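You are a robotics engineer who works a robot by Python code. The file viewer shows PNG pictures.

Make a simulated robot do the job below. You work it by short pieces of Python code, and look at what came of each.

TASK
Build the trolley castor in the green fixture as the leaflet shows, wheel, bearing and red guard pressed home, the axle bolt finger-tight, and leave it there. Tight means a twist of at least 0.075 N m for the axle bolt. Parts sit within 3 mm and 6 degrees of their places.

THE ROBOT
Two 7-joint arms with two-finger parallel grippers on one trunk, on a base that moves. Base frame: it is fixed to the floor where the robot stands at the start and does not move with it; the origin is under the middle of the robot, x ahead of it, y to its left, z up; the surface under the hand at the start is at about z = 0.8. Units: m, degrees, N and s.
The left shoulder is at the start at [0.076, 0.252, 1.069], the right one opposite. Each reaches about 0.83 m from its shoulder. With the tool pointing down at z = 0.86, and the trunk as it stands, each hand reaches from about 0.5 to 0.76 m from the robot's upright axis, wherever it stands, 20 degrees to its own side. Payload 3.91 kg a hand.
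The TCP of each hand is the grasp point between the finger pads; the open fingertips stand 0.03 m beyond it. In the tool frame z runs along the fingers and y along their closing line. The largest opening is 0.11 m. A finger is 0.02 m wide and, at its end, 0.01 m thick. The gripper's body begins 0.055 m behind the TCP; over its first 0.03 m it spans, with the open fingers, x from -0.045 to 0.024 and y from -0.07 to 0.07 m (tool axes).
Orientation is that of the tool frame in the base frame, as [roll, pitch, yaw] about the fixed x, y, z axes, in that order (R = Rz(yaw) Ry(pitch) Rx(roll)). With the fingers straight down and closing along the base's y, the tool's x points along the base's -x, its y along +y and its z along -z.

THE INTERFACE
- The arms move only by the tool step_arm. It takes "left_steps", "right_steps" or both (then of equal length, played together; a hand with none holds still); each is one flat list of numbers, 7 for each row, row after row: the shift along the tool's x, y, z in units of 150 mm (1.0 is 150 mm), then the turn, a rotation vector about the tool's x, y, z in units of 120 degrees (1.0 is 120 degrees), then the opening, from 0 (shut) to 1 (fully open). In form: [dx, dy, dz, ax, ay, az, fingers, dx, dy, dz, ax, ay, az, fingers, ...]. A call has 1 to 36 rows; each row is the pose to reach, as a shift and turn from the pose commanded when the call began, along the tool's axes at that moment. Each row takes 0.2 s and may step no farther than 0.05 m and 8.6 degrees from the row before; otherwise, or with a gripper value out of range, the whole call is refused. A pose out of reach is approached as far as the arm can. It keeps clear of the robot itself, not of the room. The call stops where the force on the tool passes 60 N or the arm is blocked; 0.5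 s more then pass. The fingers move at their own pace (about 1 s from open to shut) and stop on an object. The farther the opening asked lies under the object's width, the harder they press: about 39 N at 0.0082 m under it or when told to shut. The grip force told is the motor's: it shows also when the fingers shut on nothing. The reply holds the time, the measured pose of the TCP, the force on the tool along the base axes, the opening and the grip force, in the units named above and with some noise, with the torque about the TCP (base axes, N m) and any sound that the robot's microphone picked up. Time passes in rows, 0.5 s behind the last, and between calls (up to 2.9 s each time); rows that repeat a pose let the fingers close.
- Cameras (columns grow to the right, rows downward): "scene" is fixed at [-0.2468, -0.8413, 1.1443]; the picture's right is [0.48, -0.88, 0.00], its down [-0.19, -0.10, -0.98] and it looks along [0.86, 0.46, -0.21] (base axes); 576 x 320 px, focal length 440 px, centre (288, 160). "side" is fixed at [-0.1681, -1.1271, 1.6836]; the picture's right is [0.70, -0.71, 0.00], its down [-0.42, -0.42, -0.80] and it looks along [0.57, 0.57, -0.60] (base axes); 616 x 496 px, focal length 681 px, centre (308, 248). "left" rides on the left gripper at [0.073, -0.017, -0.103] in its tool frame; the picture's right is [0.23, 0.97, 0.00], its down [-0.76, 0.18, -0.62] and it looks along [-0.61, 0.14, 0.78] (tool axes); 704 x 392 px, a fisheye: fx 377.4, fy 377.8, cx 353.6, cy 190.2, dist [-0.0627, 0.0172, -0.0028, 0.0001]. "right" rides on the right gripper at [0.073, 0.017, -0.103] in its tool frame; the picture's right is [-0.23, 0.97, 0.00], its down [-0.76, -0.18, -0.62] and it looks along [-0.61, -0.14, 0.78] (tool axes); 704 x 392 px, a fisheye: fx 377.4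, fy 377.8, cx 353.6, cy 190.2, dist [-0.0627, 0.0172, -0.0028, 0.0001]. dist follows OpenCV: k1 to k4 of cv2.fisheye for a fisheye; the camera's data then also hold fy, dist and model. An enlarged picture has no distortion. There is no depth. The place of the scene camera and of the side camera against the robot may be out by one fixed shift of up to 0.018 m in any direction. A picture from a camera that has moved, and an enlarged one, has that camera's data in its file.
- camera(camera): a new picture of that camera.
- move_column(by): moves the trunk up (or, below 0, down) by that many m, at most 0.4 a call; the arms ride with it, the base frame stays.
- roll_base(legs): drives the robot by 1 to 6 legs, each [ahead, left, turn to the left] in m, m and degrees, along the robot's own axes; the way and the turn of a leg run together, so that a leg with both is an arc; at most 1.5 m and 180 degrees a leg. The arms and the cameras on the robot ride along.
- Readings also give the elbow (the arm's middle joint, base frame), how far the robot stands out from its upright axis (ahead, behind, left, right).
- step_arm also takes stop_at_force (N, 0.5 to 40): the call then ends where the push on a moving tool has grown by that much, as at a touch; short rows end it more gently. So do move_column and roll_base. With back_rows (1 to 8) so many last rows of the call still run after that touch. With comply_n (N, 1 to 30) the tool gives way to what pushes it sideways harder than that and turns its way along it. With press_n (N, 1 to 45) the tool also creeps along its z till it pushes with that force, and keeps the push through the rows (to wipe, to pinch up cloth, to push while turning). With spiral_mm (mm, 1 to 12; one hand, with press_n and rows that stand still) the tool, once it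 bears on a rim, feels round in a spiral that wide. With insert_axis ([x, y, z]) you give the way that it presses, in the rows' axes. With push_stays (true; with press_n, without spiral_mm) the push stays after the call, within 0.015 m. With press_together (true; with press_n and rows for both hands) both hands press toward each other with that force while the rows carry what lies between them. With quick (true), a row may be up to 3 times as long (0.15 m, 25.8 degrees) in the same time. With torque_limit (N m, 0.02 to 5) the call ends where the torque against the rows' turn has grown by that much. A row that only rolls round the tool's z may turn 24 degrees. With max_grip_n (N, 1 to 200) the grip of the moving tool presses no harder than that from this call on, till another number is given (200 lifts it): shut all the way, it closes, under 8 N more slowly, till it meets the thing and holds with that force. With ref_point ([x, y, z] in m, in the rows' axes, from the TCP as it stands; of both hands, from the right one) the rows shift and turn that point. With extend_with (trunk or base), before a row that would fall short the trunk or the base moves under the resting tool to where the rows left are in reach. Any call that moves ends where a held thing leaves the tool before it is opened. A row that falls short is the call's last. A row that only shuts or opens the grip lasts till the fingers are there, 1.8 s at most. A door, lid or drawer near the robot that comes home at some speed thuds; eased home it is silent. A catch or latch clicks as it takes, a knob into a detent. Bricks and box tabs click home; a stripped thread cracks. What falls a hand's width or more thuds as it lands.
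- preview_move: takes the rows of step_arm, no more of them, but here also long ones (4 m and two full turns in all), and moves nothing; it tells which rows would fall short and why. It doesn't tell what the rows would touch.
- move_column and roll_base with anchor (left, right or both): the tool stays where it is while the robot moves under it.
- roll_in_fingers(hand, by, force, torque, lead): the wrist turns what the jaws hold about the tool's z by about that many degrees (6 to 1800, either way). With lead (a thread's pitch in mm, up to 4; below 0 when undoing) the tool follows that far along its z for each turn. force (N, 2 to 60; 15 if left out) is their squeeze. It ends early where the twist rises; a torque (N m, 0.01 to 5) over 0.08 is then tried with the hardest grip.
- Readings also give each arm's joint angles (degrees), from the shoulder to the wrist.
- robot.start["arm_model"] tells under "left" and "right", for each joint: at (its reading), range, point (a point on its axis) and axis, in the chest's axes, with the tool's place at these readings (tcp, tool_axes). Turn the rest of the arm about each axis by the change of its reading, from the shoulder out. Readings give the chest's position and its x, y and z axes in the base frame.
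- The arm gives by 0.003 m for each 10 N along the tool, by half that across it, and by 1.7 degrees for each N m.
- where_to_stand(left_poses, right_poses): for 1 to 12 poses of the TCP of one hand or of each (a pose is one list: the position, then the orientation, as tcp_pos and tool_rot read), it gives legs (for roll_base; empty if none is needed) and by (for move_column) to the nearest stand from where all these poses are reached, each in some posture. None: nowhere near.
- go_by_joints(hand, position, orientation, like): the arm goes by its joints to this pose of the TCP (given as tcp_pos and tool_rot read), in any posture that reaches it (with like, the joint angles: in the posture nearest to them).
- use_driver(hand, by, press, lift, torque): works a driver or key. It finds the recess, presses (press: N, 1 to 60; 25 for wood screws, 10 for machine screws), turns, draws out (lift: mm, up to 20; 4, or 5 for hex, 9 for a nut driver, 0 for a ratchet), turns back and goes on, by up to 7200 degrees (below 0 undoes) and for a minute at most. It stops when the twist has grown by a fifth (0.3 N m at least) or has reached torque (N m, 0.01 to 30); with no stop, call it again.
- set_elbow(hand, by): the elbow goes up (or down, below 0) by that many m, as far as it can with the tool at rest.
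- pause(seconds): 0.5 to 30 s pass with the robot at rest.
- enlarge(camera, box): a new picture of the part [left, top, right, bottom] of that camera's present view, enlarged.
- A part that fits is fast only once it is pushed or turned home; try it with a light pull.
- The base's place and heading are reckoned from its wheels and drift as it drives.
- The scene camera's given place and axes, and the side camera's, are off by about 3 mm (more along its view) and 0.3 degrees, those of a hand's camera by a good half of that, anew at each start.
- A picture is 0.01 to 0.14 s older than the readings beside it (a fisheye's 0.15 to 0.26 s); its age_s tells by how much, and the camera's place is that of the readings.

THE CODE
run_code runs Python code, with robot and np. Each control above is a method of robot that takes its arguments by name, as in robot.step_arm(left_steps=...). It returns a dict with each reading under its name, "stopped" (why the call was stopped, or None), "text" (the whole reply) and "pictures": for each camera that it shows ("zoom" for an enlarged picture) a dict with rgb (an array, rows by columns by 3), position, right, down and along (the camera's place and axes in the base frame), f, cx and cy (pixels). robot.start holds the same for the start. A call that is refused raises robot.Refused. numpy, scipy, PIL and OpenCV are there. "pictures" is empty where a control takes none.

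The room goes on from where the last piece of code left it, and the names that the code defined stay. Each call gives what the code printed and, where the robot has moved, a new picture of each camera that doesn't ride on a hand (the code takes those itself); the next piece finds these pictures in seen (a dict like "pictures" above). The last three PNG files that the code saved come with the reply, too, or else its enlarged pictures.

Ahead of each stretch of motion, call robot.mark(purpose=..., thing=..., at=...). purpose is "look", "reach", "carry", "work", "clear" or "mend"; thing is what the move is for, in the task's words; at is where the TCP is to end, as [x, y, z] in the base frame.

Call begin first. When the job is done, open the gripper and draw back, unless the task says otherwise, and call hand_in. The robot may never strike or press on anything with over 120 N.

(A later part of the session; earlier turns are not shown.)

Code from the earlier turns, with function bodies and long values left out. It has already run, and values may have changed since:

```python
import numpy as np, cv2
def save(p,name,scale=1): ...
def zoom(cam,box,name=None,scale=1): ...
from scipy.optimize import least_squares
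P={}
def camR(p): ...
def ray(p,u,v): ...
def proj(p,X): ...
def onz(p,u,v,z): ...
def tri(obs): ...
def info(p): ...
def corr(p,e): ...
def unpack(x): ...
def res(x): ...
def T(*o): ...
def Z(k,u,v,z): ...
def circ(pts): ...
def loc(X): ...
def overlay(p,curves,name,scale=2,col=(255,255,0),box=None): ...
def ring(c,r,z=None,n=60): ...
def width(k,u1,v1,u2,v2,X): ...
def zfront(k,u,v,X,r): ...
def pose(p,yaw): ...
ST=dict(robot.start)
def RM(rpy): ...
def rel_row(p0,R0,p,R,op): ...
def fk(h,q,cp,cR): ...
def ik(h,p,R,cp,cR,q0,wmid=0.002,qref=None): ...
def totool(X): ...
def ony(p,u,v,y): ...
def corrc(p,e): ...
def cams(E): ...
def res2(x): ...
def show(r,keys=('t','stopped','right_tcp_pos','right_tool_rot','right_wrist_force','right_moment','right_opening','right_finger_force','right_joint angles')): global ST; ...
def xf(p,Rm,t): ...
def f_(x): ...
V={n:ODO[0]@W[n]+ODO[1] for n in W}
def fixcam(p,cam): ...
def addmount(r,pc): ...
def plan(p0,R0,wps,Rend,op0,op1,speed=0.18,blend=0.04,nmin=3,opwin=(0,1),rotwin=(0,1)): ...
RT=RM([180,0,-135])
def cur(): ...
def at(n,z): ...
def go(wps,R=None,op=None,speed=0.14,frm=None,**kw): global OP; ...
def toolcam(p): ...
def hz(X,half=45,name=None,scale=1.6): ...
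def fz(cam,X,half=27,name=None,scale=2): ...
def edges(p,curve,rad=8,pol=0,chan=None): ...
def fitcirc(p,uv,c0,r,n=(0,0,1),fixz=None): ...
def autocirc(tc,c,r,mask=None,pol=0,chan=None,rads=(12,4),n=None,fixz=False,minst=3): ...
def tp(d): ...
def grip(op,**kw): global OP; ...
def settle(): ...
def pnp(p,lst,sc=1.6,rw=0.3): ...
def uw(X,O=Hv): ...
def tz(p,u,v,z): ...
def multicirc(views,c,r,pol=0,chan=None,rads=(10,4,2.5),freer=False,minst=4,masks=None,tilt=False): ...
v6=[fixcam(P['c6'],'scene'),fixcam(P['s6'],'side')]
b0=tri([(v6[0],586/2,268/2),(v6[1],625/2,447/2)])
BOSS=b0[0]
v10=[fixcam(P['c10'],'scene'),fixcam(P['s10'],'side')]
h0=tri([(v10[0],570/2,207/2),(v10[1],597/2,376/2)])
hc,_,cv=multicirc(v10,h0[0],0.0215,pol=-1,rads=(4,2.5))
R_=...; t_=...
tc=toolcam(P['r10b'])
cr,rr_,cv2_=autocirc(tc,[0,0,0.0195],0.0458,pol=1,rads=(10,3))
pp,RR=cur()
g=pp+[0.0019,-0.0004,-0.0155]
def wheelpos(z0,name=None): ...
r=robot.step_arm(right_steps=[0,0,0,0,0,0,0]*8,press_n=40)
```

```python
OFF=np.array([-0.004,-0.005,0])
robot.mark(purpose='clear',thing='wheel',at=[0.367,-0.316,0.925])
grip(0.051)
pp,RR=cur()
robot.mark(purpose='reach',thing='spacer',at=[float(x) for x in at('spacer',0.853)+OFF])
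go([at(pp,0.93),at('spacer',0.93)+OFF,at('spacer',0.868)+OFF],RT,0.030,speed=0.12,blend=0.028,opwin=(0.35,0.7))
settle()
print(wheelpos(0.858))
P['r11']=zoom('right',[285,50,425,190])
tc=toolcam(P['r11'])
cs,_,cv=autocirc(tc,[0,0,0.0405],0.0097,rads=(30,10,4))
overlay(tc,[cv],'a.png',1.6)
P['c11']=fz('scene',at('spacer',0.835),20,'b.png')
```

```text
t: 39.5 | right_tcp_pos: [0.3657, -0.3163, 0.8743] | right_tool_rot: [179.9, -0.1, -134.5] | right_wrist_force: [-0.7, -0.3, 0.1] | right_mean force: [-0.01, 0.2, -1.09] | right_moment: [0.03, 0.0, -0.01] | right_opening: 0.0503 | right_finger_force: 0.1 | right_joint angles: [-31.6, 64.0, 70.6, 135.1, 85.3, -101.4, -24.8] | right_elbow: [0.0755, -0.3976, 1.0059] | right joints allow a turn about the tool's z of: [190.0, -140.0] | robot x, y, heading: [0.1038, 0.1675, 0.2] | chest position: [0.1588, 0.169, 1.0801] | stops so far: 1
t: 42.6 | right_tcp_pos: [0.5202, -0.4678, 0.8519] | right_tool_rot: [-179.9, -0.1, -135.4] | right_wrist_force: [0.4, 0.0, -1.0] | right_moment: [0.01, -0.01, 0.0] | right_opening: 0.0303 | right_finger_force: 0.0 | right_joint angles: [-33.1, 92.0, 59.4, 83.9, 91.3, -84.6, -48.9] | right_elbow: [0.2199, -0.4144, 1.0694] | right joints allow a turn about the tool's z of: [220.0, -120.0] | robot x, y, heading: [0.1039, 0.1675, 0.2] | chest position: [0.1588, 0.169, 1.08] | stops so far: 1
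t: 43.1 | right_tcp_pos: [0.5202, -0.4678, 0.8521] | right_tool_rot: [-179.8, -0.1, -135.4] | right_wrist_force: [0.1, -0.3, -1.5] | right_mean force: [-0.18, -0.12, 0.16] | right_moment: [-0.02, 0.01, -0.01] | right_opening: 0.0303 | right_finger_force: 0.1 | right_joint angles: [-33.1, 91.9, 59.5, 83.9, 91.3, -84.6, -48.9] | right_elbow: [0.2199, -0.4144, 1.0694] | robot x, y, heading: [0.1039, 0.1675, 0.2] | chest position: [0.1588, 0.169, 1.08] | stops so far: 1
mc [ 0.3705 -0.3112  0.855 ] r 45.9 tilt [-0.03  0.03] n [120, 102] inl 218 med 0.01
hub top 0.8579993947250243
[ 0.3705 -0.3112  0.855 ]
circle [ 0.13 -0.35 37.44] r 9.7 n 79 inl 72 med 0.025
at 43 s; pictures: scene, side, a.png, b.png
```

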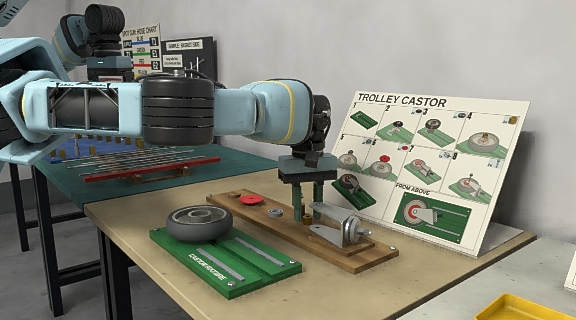

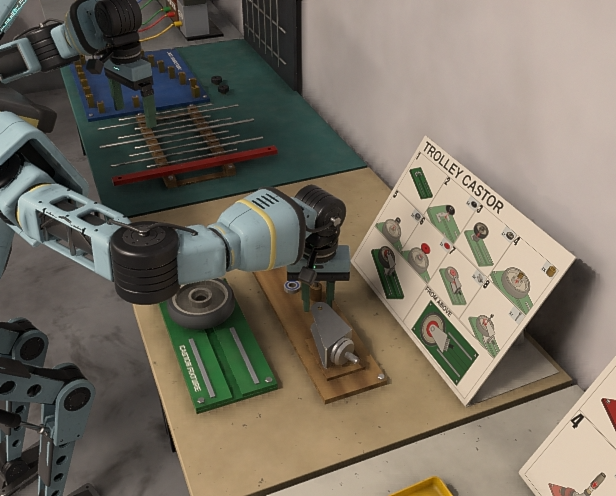

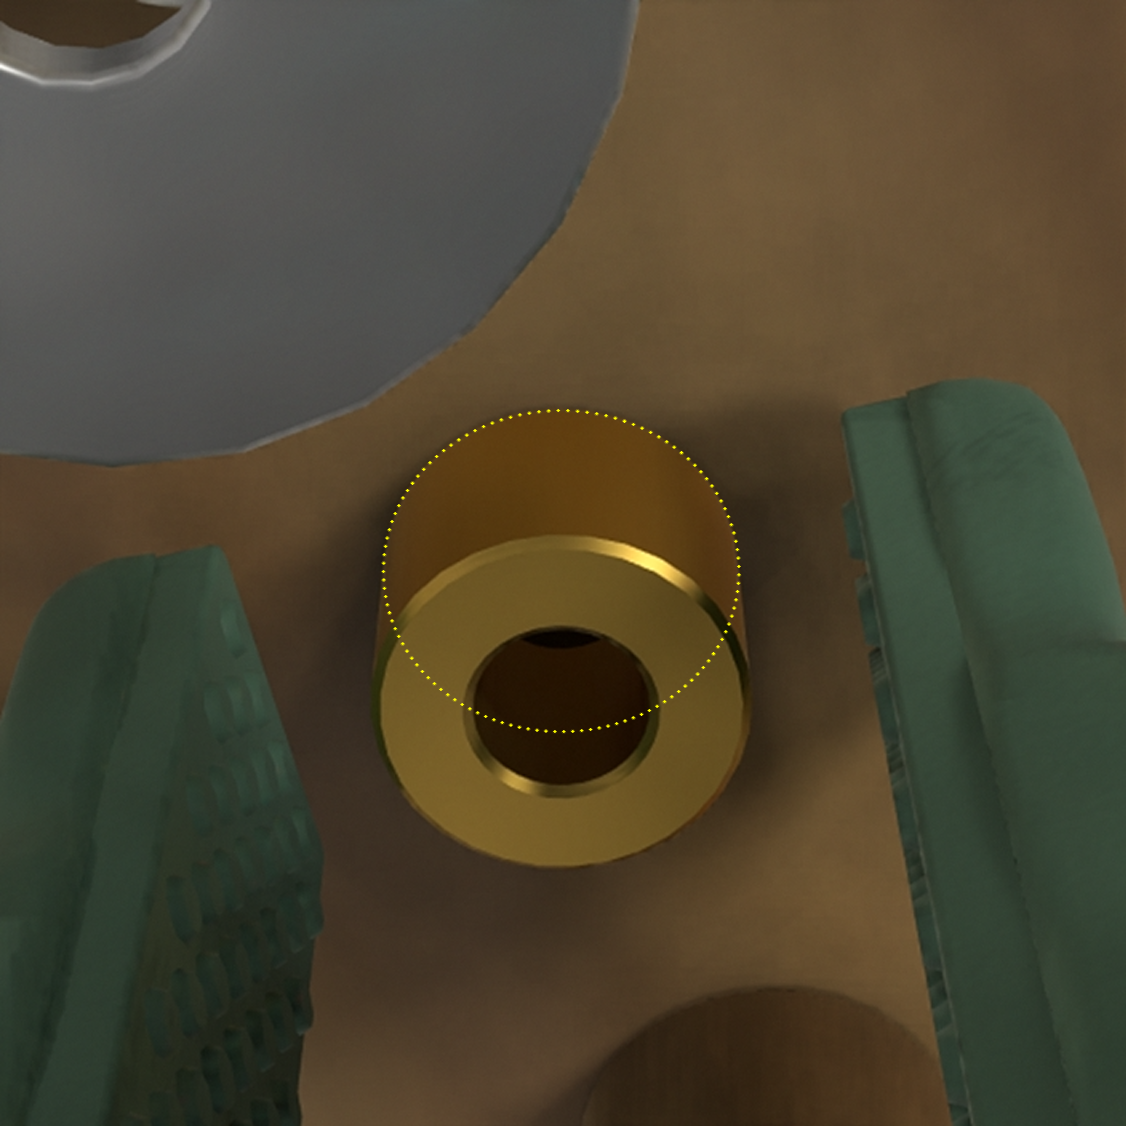

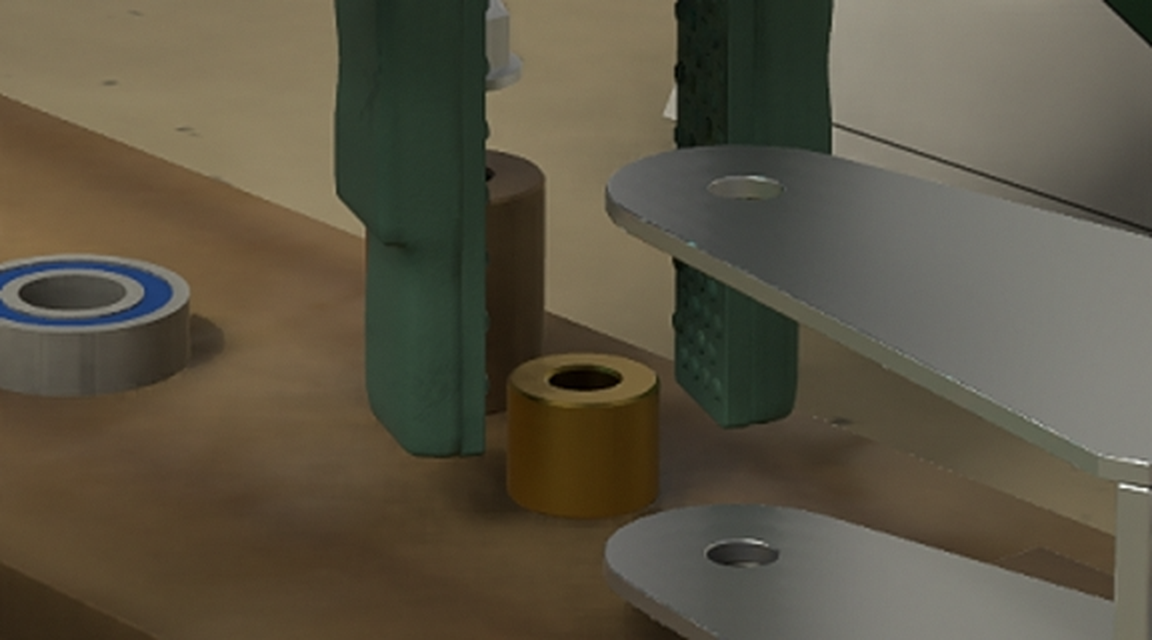

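```python
cs,_,cv=autocirc(tc,[0.0001,-0.0003,0.0232],0.0097,pol=-1,rads=(4,2.5))
cs2,r2,cv2_=autocirc(tc,[0.0001,-0.0003,cs[2]-0.0005],0.0047,pol=0,rads=(4,2.5),fixz=True)
overlay(tc,[cv,cv2_],'a.png',1.6)
sc_=fixcam(P['c11'],'scene')
def zf(p,u,v,X,r,s=2):
    o,d=ray(p,u/s,v/s); D=np.linalg.norm((X-o)[:2])-r
    return round(o[2]+d[2]*D/np.linalg.norm(d[:2]),5)
pp,RR=cur()
print('top',zf(sc_,584,378,V['spacer'],0),'bottom',zf(sc_,584,517,V['spacer'],0.0095),'tipL',zf(sc_,485,454,V['spacer']+RR@[.01,.0165,0],0),'tipR',zf(sc_,723,428,V['spacer']+RR@[.01,-.0158,0],0))
P['c11b']=fz('scene',at('bolt',0.84),20,'b.png')
```

```text
circle [-0.74 -0.5  25.04] r 9.7 n 94 inl 94 med 0.053
circle [-0.36 -0.45 24.54] r 4.68 n 120 inl 120 med 0.035
top 0.82807 bottom 0.81278 tipL 0.82308 tipR 0.82314
at 43 s; pictures: a.png, b.png
```

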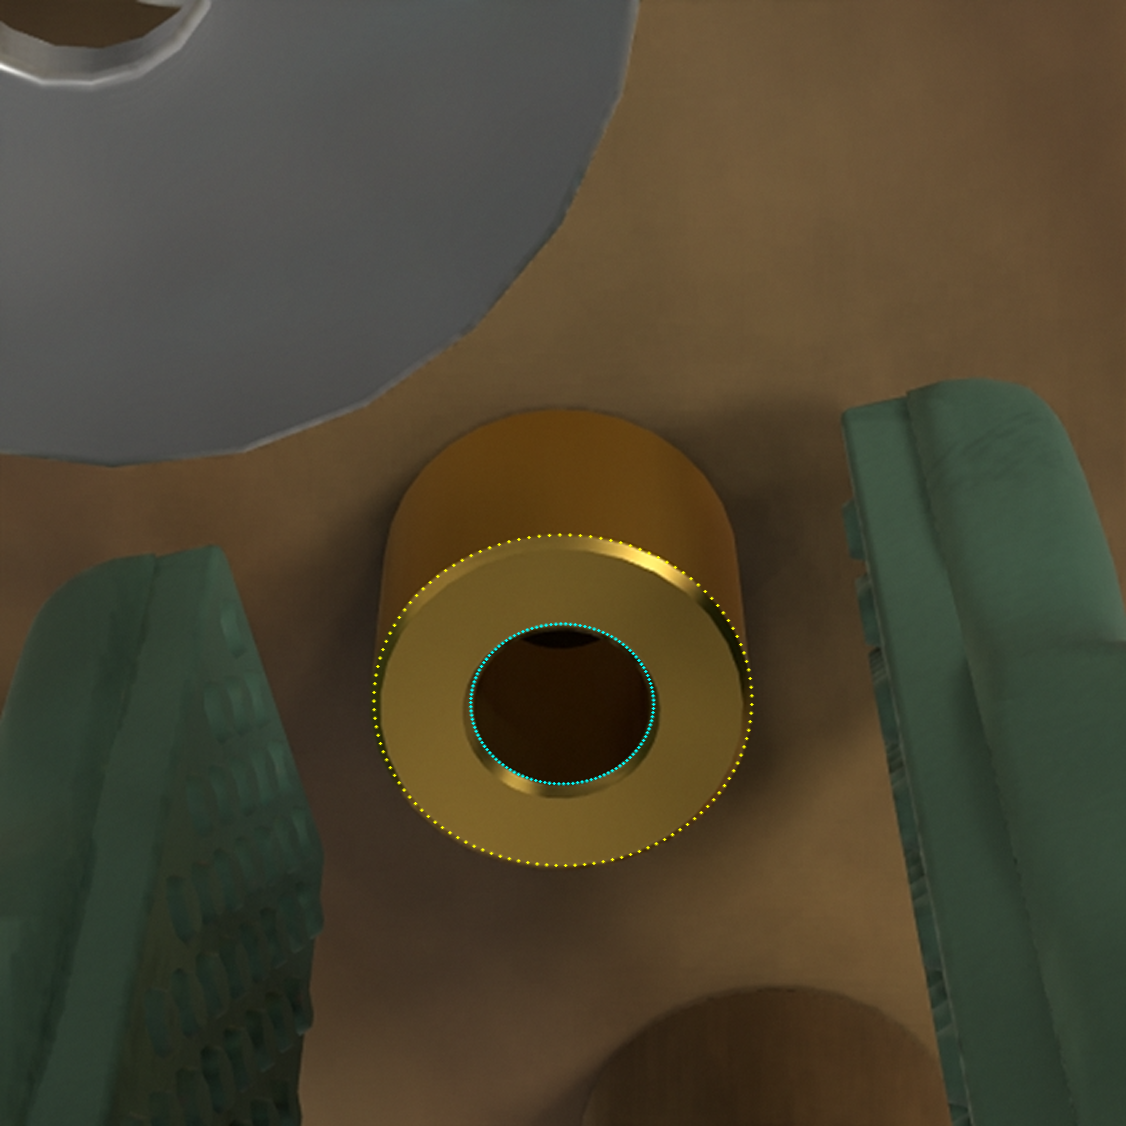

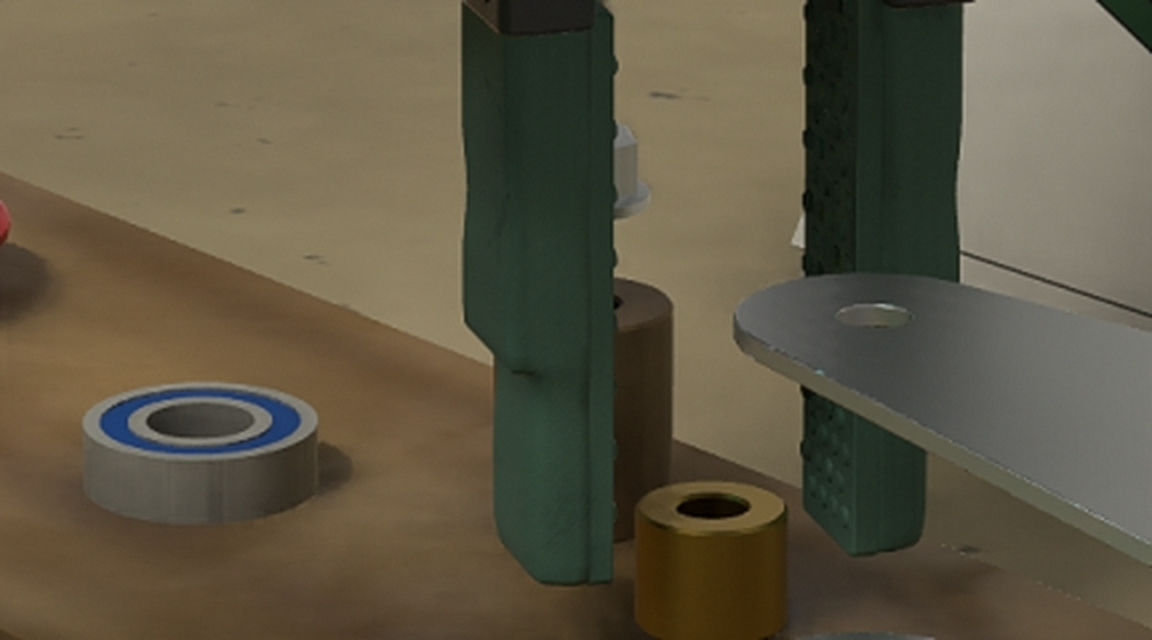

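```python
d=np.array([-0.8,-0.5,-0.8])/150
r=robot.step_arm(right_steps=[*map(float,d),0,0,0,0.026/0.11, *map(float,d),0,0,0,0],max_grip_n=18); OP=0; show(r)
P['c12']=fz('scene',at('spacer',0.835),20,'a.png')
if 0.017<r['right_opening']<0.021:
    WC=np.array([0.3705,-0.3112,0.858])
    OFF=np.array([-0.004,-0.0055,0])
    robot.mark(purpose='carry',thing='spacer',at=[float(x) for x in at(WC,0.887)+OFF])
    pp,RR=cur()
    go([at(pp,0.93),at(WC,0.93)+OFF,at(WC,0.902)+OFF],RT,speed=0.12,blend=0.025)
    settle()
    P['c13']=fz('scene',at(WC,0.865),20,'b.png')
    P['s13']=fz('side',at(WC,0.865),26)
    P['r13']=zoom('right',[255,20,455,220],'c.png',1.6)
```

```text
t: 44.2 | right_tcp_pos: [0.5226, -0.4696, 0.8545] | right_tool_rot: [-179.8, 0.0, -135.5] | right_wrist_force: [1.2, 0.5, -0.3] | right_moment: [0.0, 0.02, 0.03] | right_opening: 0.0188 | right_finger_force: 14.6 | right_joint angles: [-33.0, 92.2, 59.4, 83.6, 91.4, -84.7, -48.9] | right_elbow: [0.2189, -0.416, 1.0719] | right joints allow a turn about the tool's z of: [220.0, -120.0] | robot x, y, heading: [0.1039, 0.1675, 0.2] | chest position: [0.1588, 0.169, 1.08] | stops so far: 1
t: 47.2 | right_tcp_pos: [0.3657, -0.3172, 0.9025] | right_tool_rot: [179.9, 0.0, -135.2] | right_wrist_force: [-0.6, -0.2, -0.7] | right_moment: [-0.01, 0.01, -0.01] | right_opening: 0.0188 | right_finger_force: 14.8 | right_joint angles: [-36.8, 65.4, 79.8, 135.2, 90.5, -102.8, -23.4] | right_elbow: [0.0787, -0.401, 1.0211] | right joints allow a turn about the tool's z of: [190.0, -140.0] | robot x, y, heading: [0.1039, 0.1675, 0.2] | chest position: [0.1587, 0.169, 1.0801] | stops so far: 1
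t: 47.7 | right_tcp_pos: [0.3658, -0.3172, 0.9027] | right_tool_rot: [-180.0, 0.0, -135.2] | right_wrist_force: [-0.1, -0.7, 0.5] | right_mean force: [-0.3, -0.15, -0.14] | right_moment: [-0.01, -0.01, -0.01] | right_opening: 0.0188 | right_finger_force: 14.3 | right_joint angles: [-36.8, 65.4, 79.8, 135.2, 90.5, -102.8, -23.4] | right_elbow: [0.0787, -0.401, 1.0211] | robot x, y, heading: [0.1038, 0.1675, 0.2] | chest position: [0.1587, 0.169, 1.0801] | stops so far: 1
at 48 s; pictures: scene, side, a.png, b.png, c.png
```

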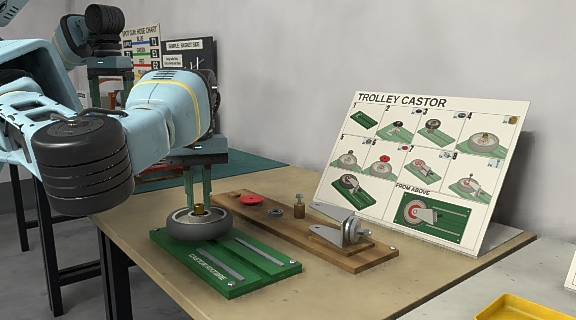

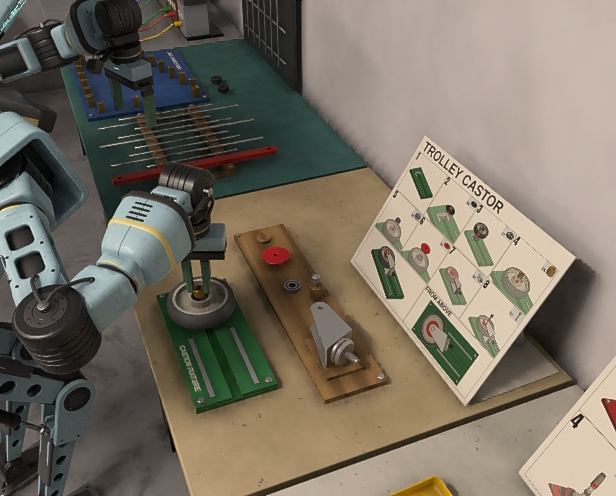

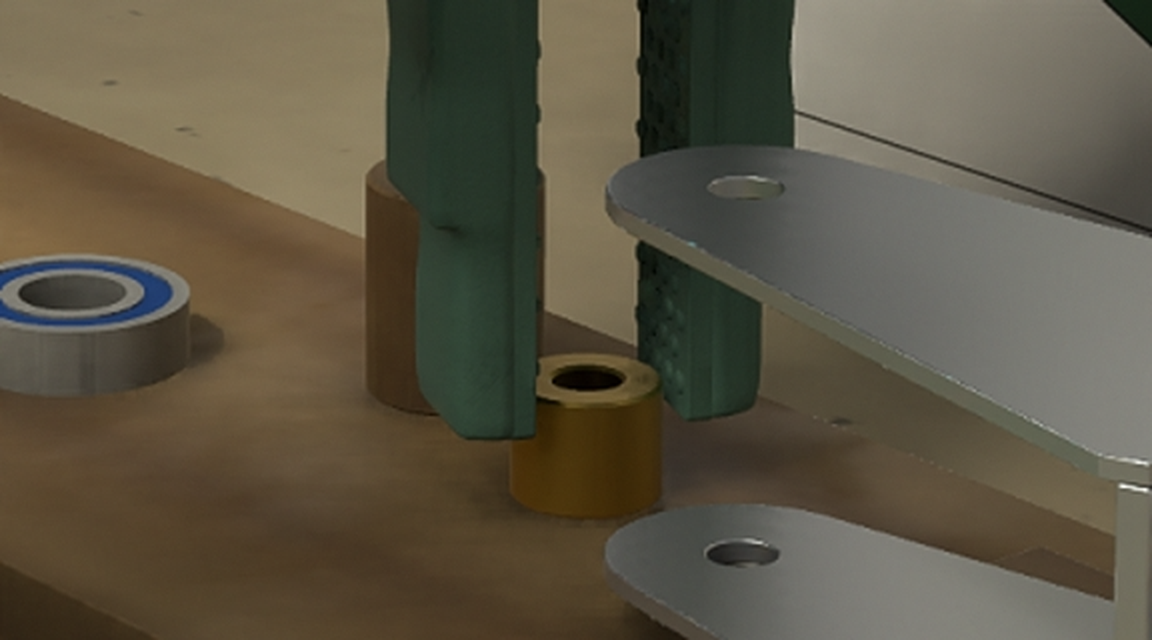

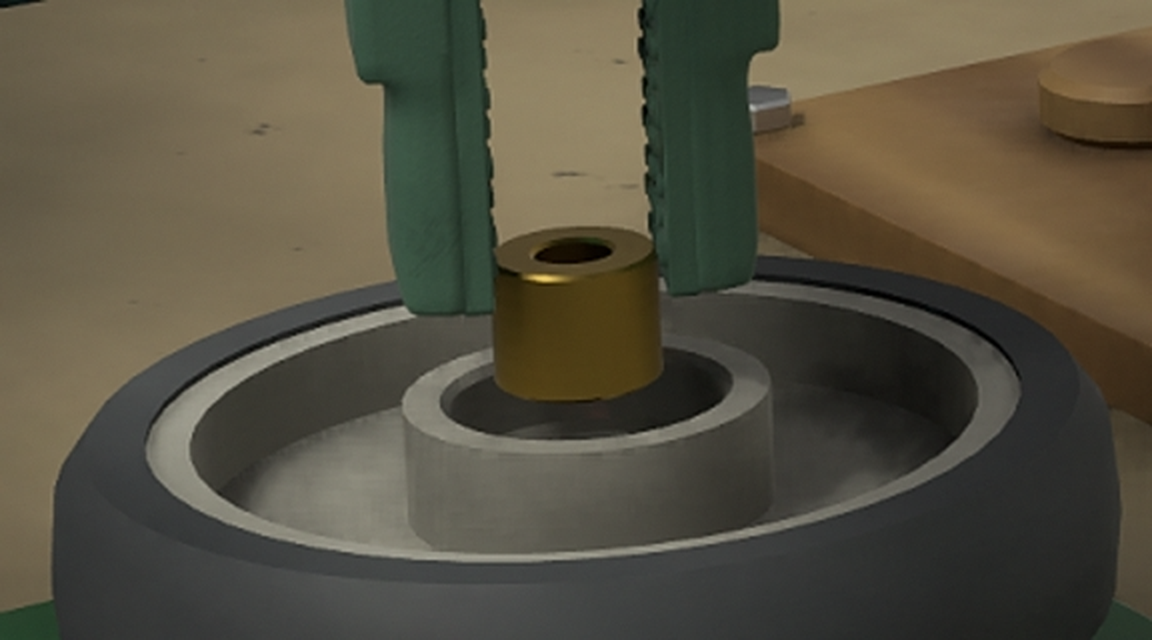

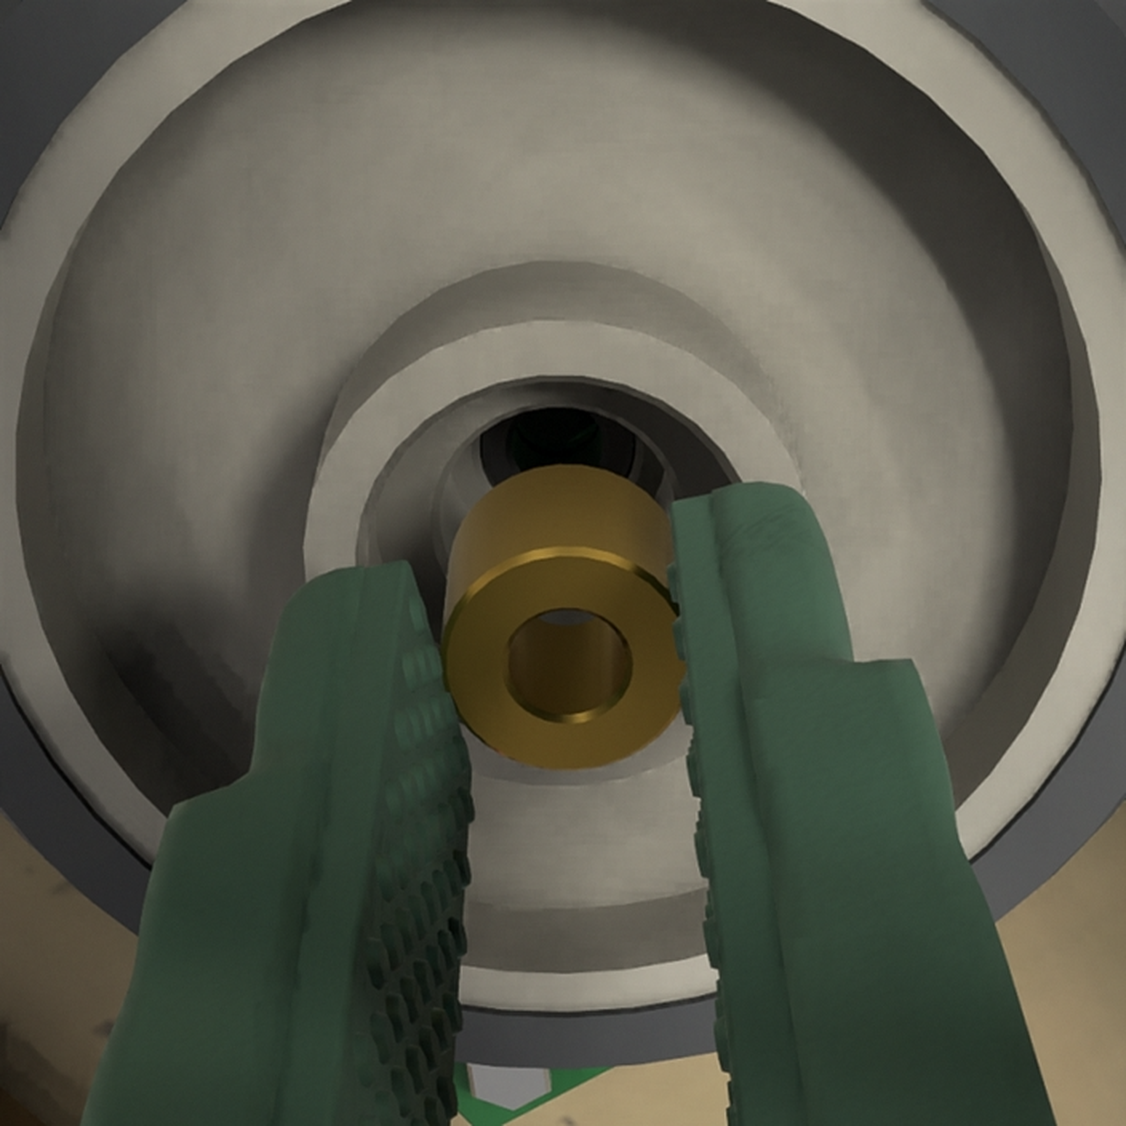

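```python
tc=toolcam(P['r13'])
cr,_,cvr=autocirc(tc,[0,0,0.0485],0.0459,pol=1,rads=(14,5,3))
ch,_,cvh=autocirc(tc,cr-[0,0,0.003],0.0215,pol=-1,rads=(4,3))
v13=[fixcam(P['c13'],'scene'),fixcam(P['s13'],'side')]
s0=onz(v13[0],574/2,250/2,0.858+(cr[2]-0.003-0.0266)); print(s0)
st,rs,cvs=multicirc(v13,s0,0.0092,pol=0,rads=(6,3,2),freer=True)
ztop=cr[2]-0.003-(st[2]-0.858); print('spacer top in tool',ztop)
cs,_,cv=autocirc(tc,[0,0,ztop+0.0005],0.0096,pol=-1,chan=[1,0,-1],rads=(8,2.5),fixz=True,mask=lambda a:abs(a)>100)
print('hole centre',onz(tc,570/1.6,665/1.6,ztop)*1000)
cb,_,cvb=autocirc(tc,[0,0,ztop+0.0148],0.0096,pol=-1,chan=[1,0,-1],rads=(10,2.5),fixz=True,mask=lambda a:abs(a-12)<80)
overlay(tc,[cvr,cvh,cv,cvb],'a.png',1.6)
overlay(v13[1],[cvs,ring(st,0.0096,st[2]-0.0148),ring(WC,0.0215)],'b.png')
overlay(v13[0],[cvs,ring(st,0.0096,st[2]-0.0148),ring(WC,0.0215)],'c.png')
pp,RR=cur(); print('needed by fixed cams (tool)',RR.T@(WC-st)*1000)
```

```text
circle [-0.83 -0.78 46.69] r 45.9 n 82 inl 82 med 0.033
circle [-0.94 -0.8  44.08] r 21.5 n 56 inl 54 med 0.031
[ 0.3713 -0.3095  0.8751]
mc [ 0.3694 -0.3111  0.8758] r 9.27 tilt [0. 0.] n [120, 102] inl 200 med 0.04
spacer top in tool 0.02585980360788344
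circle [-0.36  0.05 26.36] r 9.25 n 53 inl 53 med 0.071
hole centre [ 0.2978  0.3692 25.8598]
circle [ 0.54  0.19 40.66] r 9.56 n 53 inl 53 med 0.032
needed by fixed cams (tool) [-0.7254 -0.8849 17.827 ]
at 48 s; pictures: a.png, b.png, c.png
```

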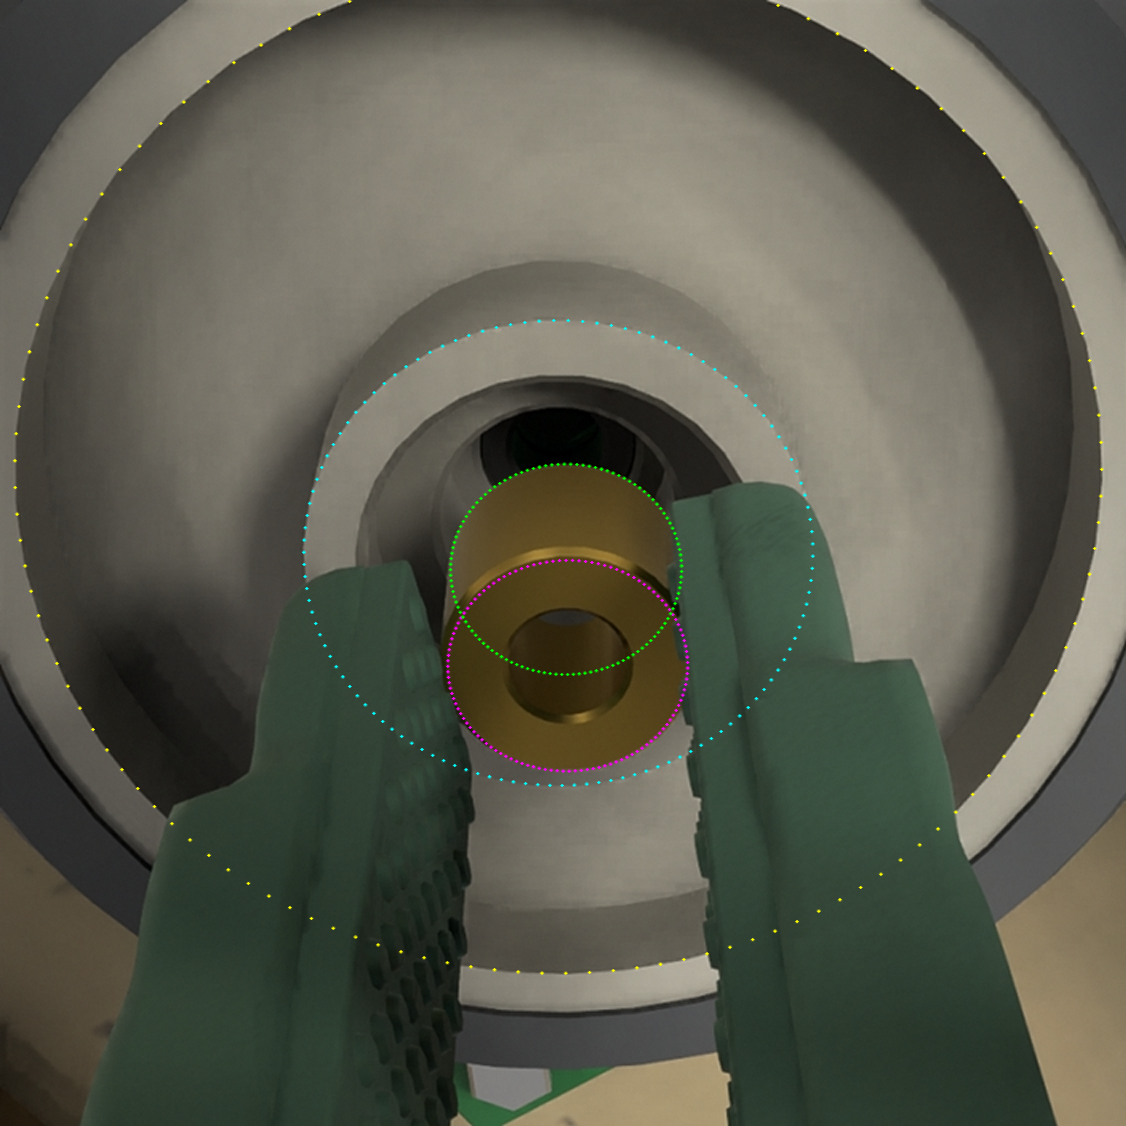

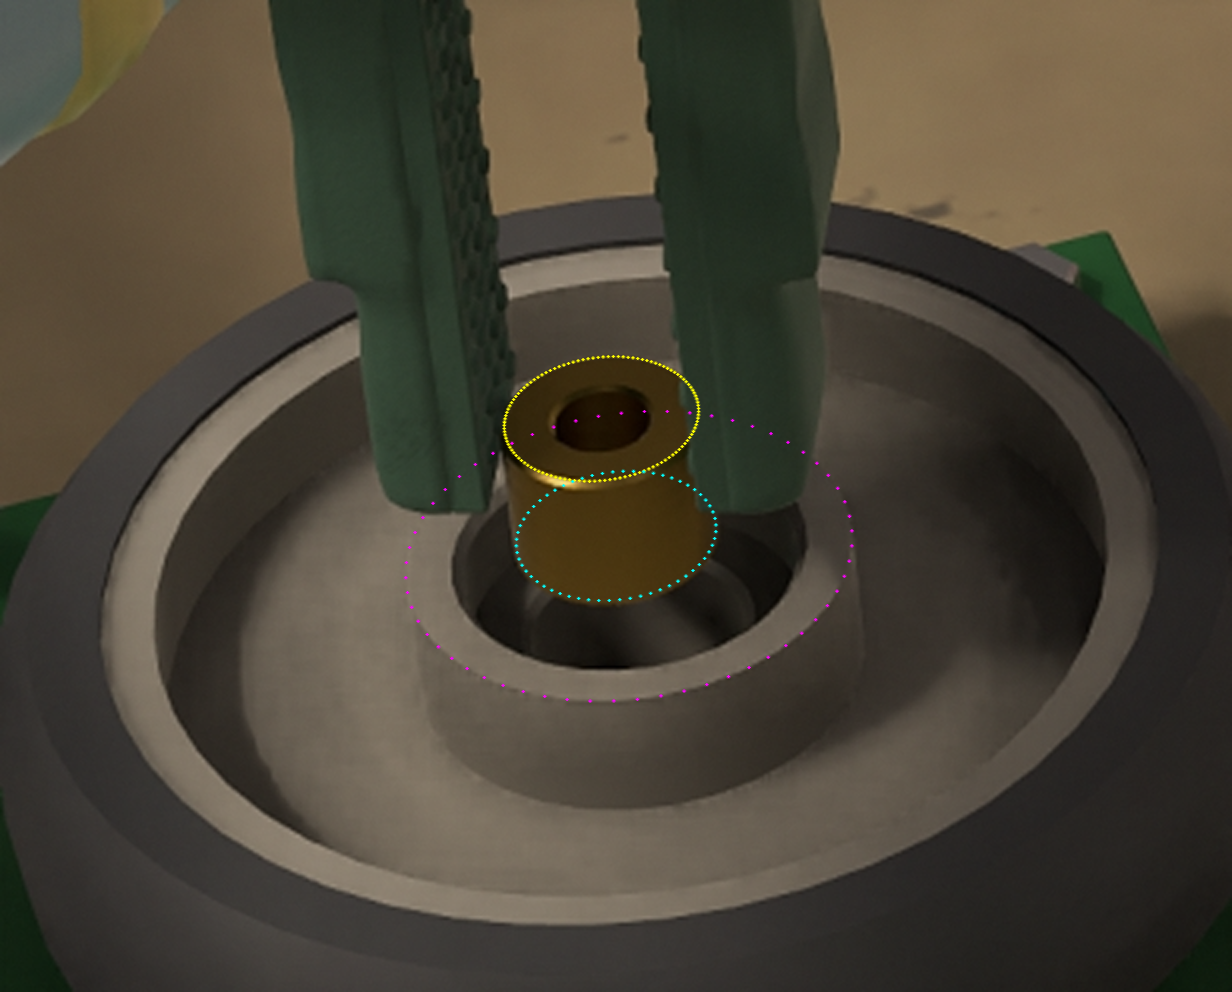

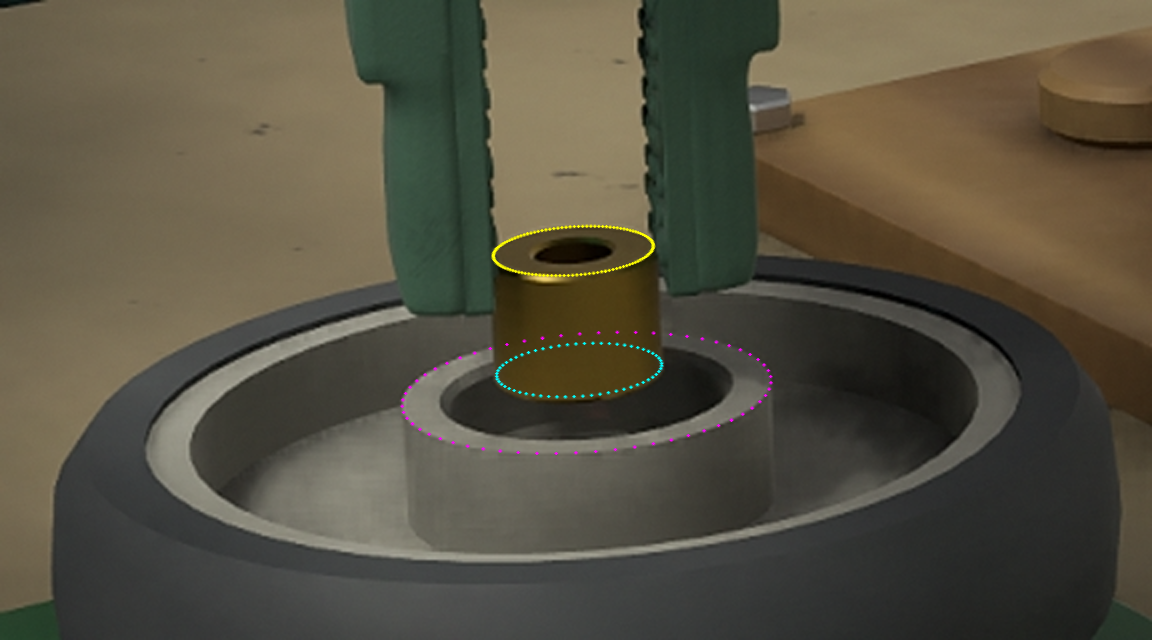

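```python
g=tp([-1.05,-0.95,13.2])
go([g+[0,0,0.008],g],speed=0.011,blend=0.003,stop_at_force=3)
P['c14']=fz('scene',at(WC,0.865),20,'b.png')
P['r14']=zoom('right',[255,20,455,220])
tc=toolcam(P['r14'])
cr,_,cvr=autocirc(tc,[0.2,0.2,33.3]/np.array(1000.),0.0459,pol=1,rads=(14,5,3))
ch,_,cvh=autocirc(tc,cr-[0,0,0.003],0.0215,pol=-1,rads=(4,3))
overlay(tc,[cvr,cvh,cv,cvb],'a.png',1.6)
```

```text
t: 49.5 | right_tcp_pos: [0.3665, -0.3175, 0.8888] | right_tool_rot: [-180.0, 0.0, -135.2] | right_wrist_force: [0.5, 0.5, 0.0] | right_moment: [0.01, -0.01, 0.01] | right_opening: 0.0188 | right_finger_force: 15.1 | right_joint angles: [-37.4, 65.3, 77.4, 135.2, 88.5, -100.5, -23.6] | right_elbow: [0.0746, -0.3987, 1.0228] | right joints allow a turn about the tool's z of: [190.0, -140.0] | robot x, y, heading: [0.1038, 0.1675, 0.2] | chest position: [0.1588, 0.169, 1.0801] | stops so far: 1
circle [ 0.63  0.03 34.33] r 45.9 n 63 inl 63 med 0.033
circle [ 0.46 -0.02 31.8 ] r 21.5 n 43 inl 42 med 0.036
at 49 s; pictures: scene, side, b.png, a.png
```

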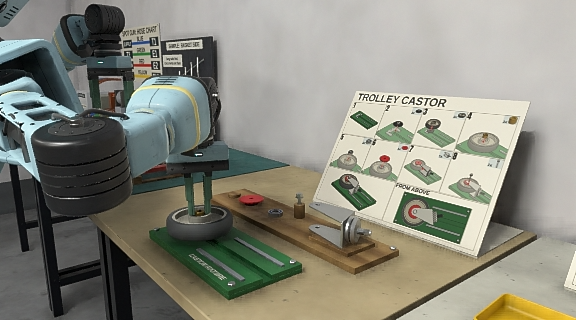

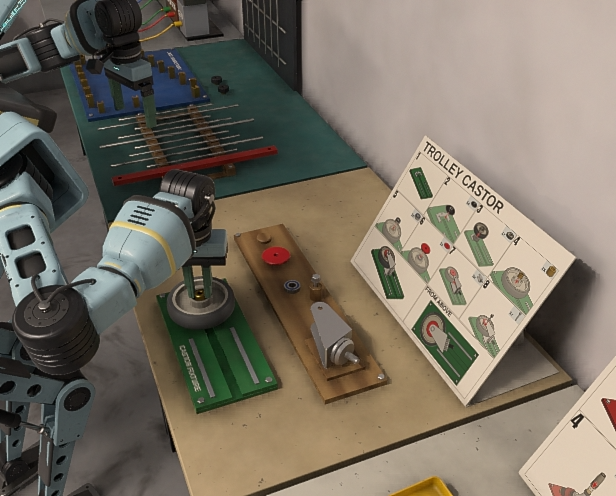

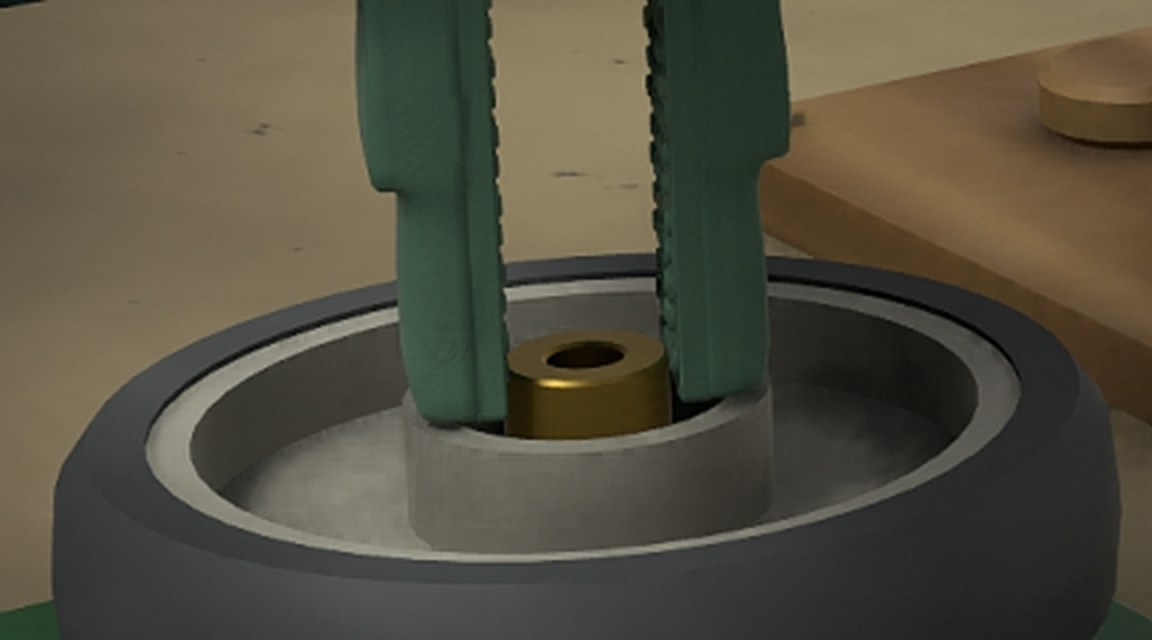

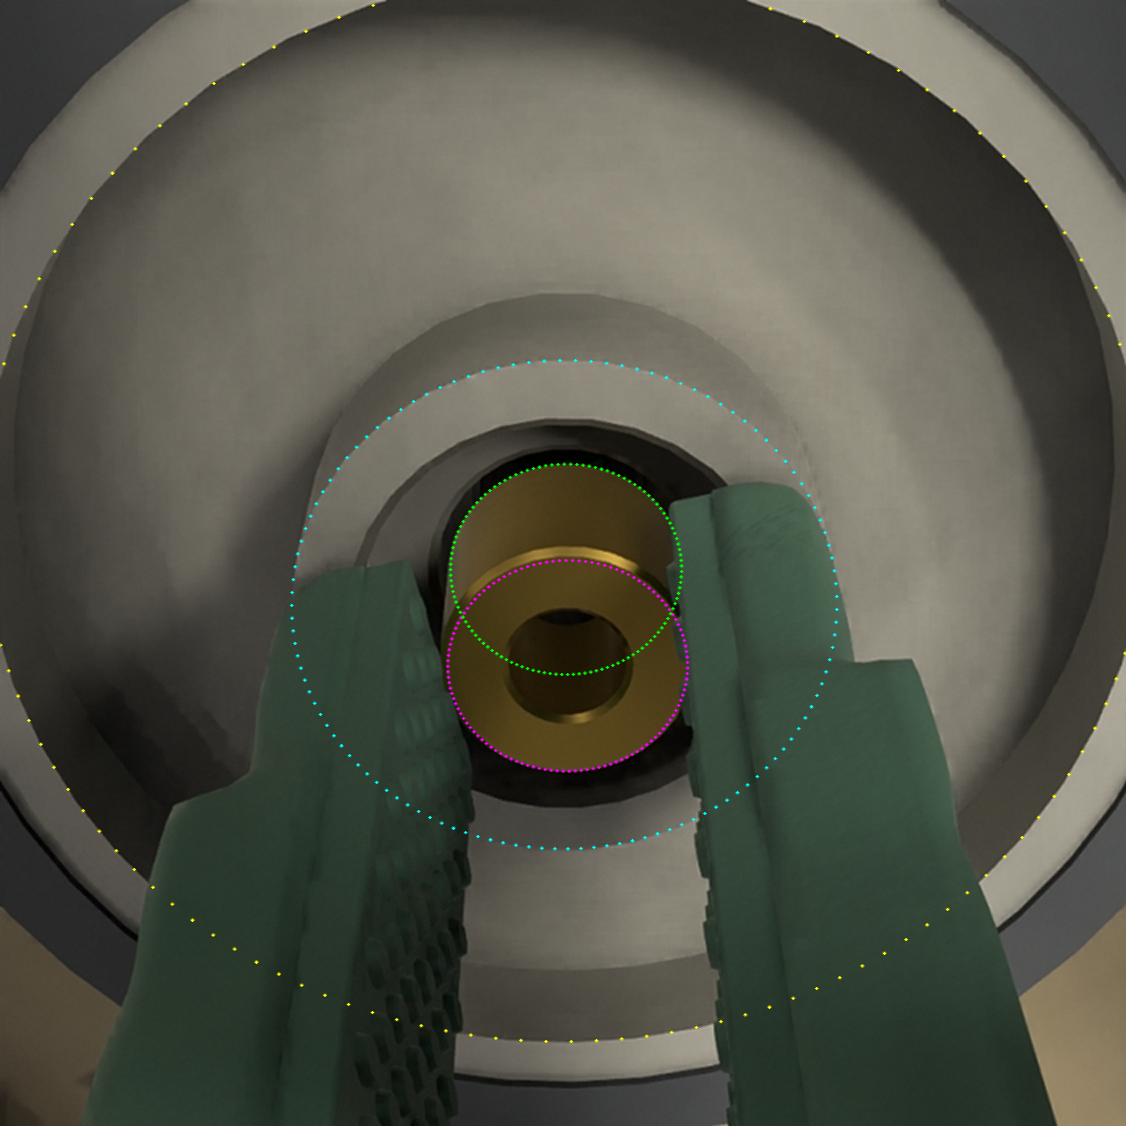

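```python
robot.mark(purpose='clear',thing='spacer',at=[0.3665,-0.3175,0.888])
OP=0.026/0.11
r=robot.step_arm(right_steps=[0,0,0.9/150,0,0,0,0, 0,0,0.9/150,0,0,0,OP]); show(r)
P['r15']=zoom('right',[285,50,425,190])
tc=toolcam(P['r15'])
ch,_,cvh=autocirc(tc,[0.0004,0,0.0305],0.0215,pol=-1,rads=(8,3))
overlay(tc,[cvh,ring(ch,0.0092,ch[2]+0.0096),ring(ch,0.005,ch[2]+0.0096)],'a.png',1.6)
P['s15']=fz('side',at(WC,0.86),22,'b.png')
```

```text
t: 50.1 | right_tcp_pos: [0.3665, -0.3175, 0.8884] | right_tool_rot: [-180.0, 0.0, -135.2] | right_wrist_force: [0.5, 0.5, 1.7] | right_moment: [-0.01, -0.02, -0.02] | right_opening: 0.0254 | right_finger_force: 0.0 | right_joint angles: [-37.4, 65.2, 77.3, 135.2, 88.4, -100.4, -23.6] | right_elbow: [0.0746, -0.3987, 1.0228] | right joints allow a turn about the tool's z of: [190.0, -140.0] | robot x, y, heading: [0.1038, 0.1675, 0.2] | chest position: [0.1587, 0.1691, 1.0801] | stops so far: 1
circle [ 0.66  0.15 30.16] r 21.5 n 42 inl 42 med 0.03
at 50 s; pictures: scene, side, a.png, b.png
```

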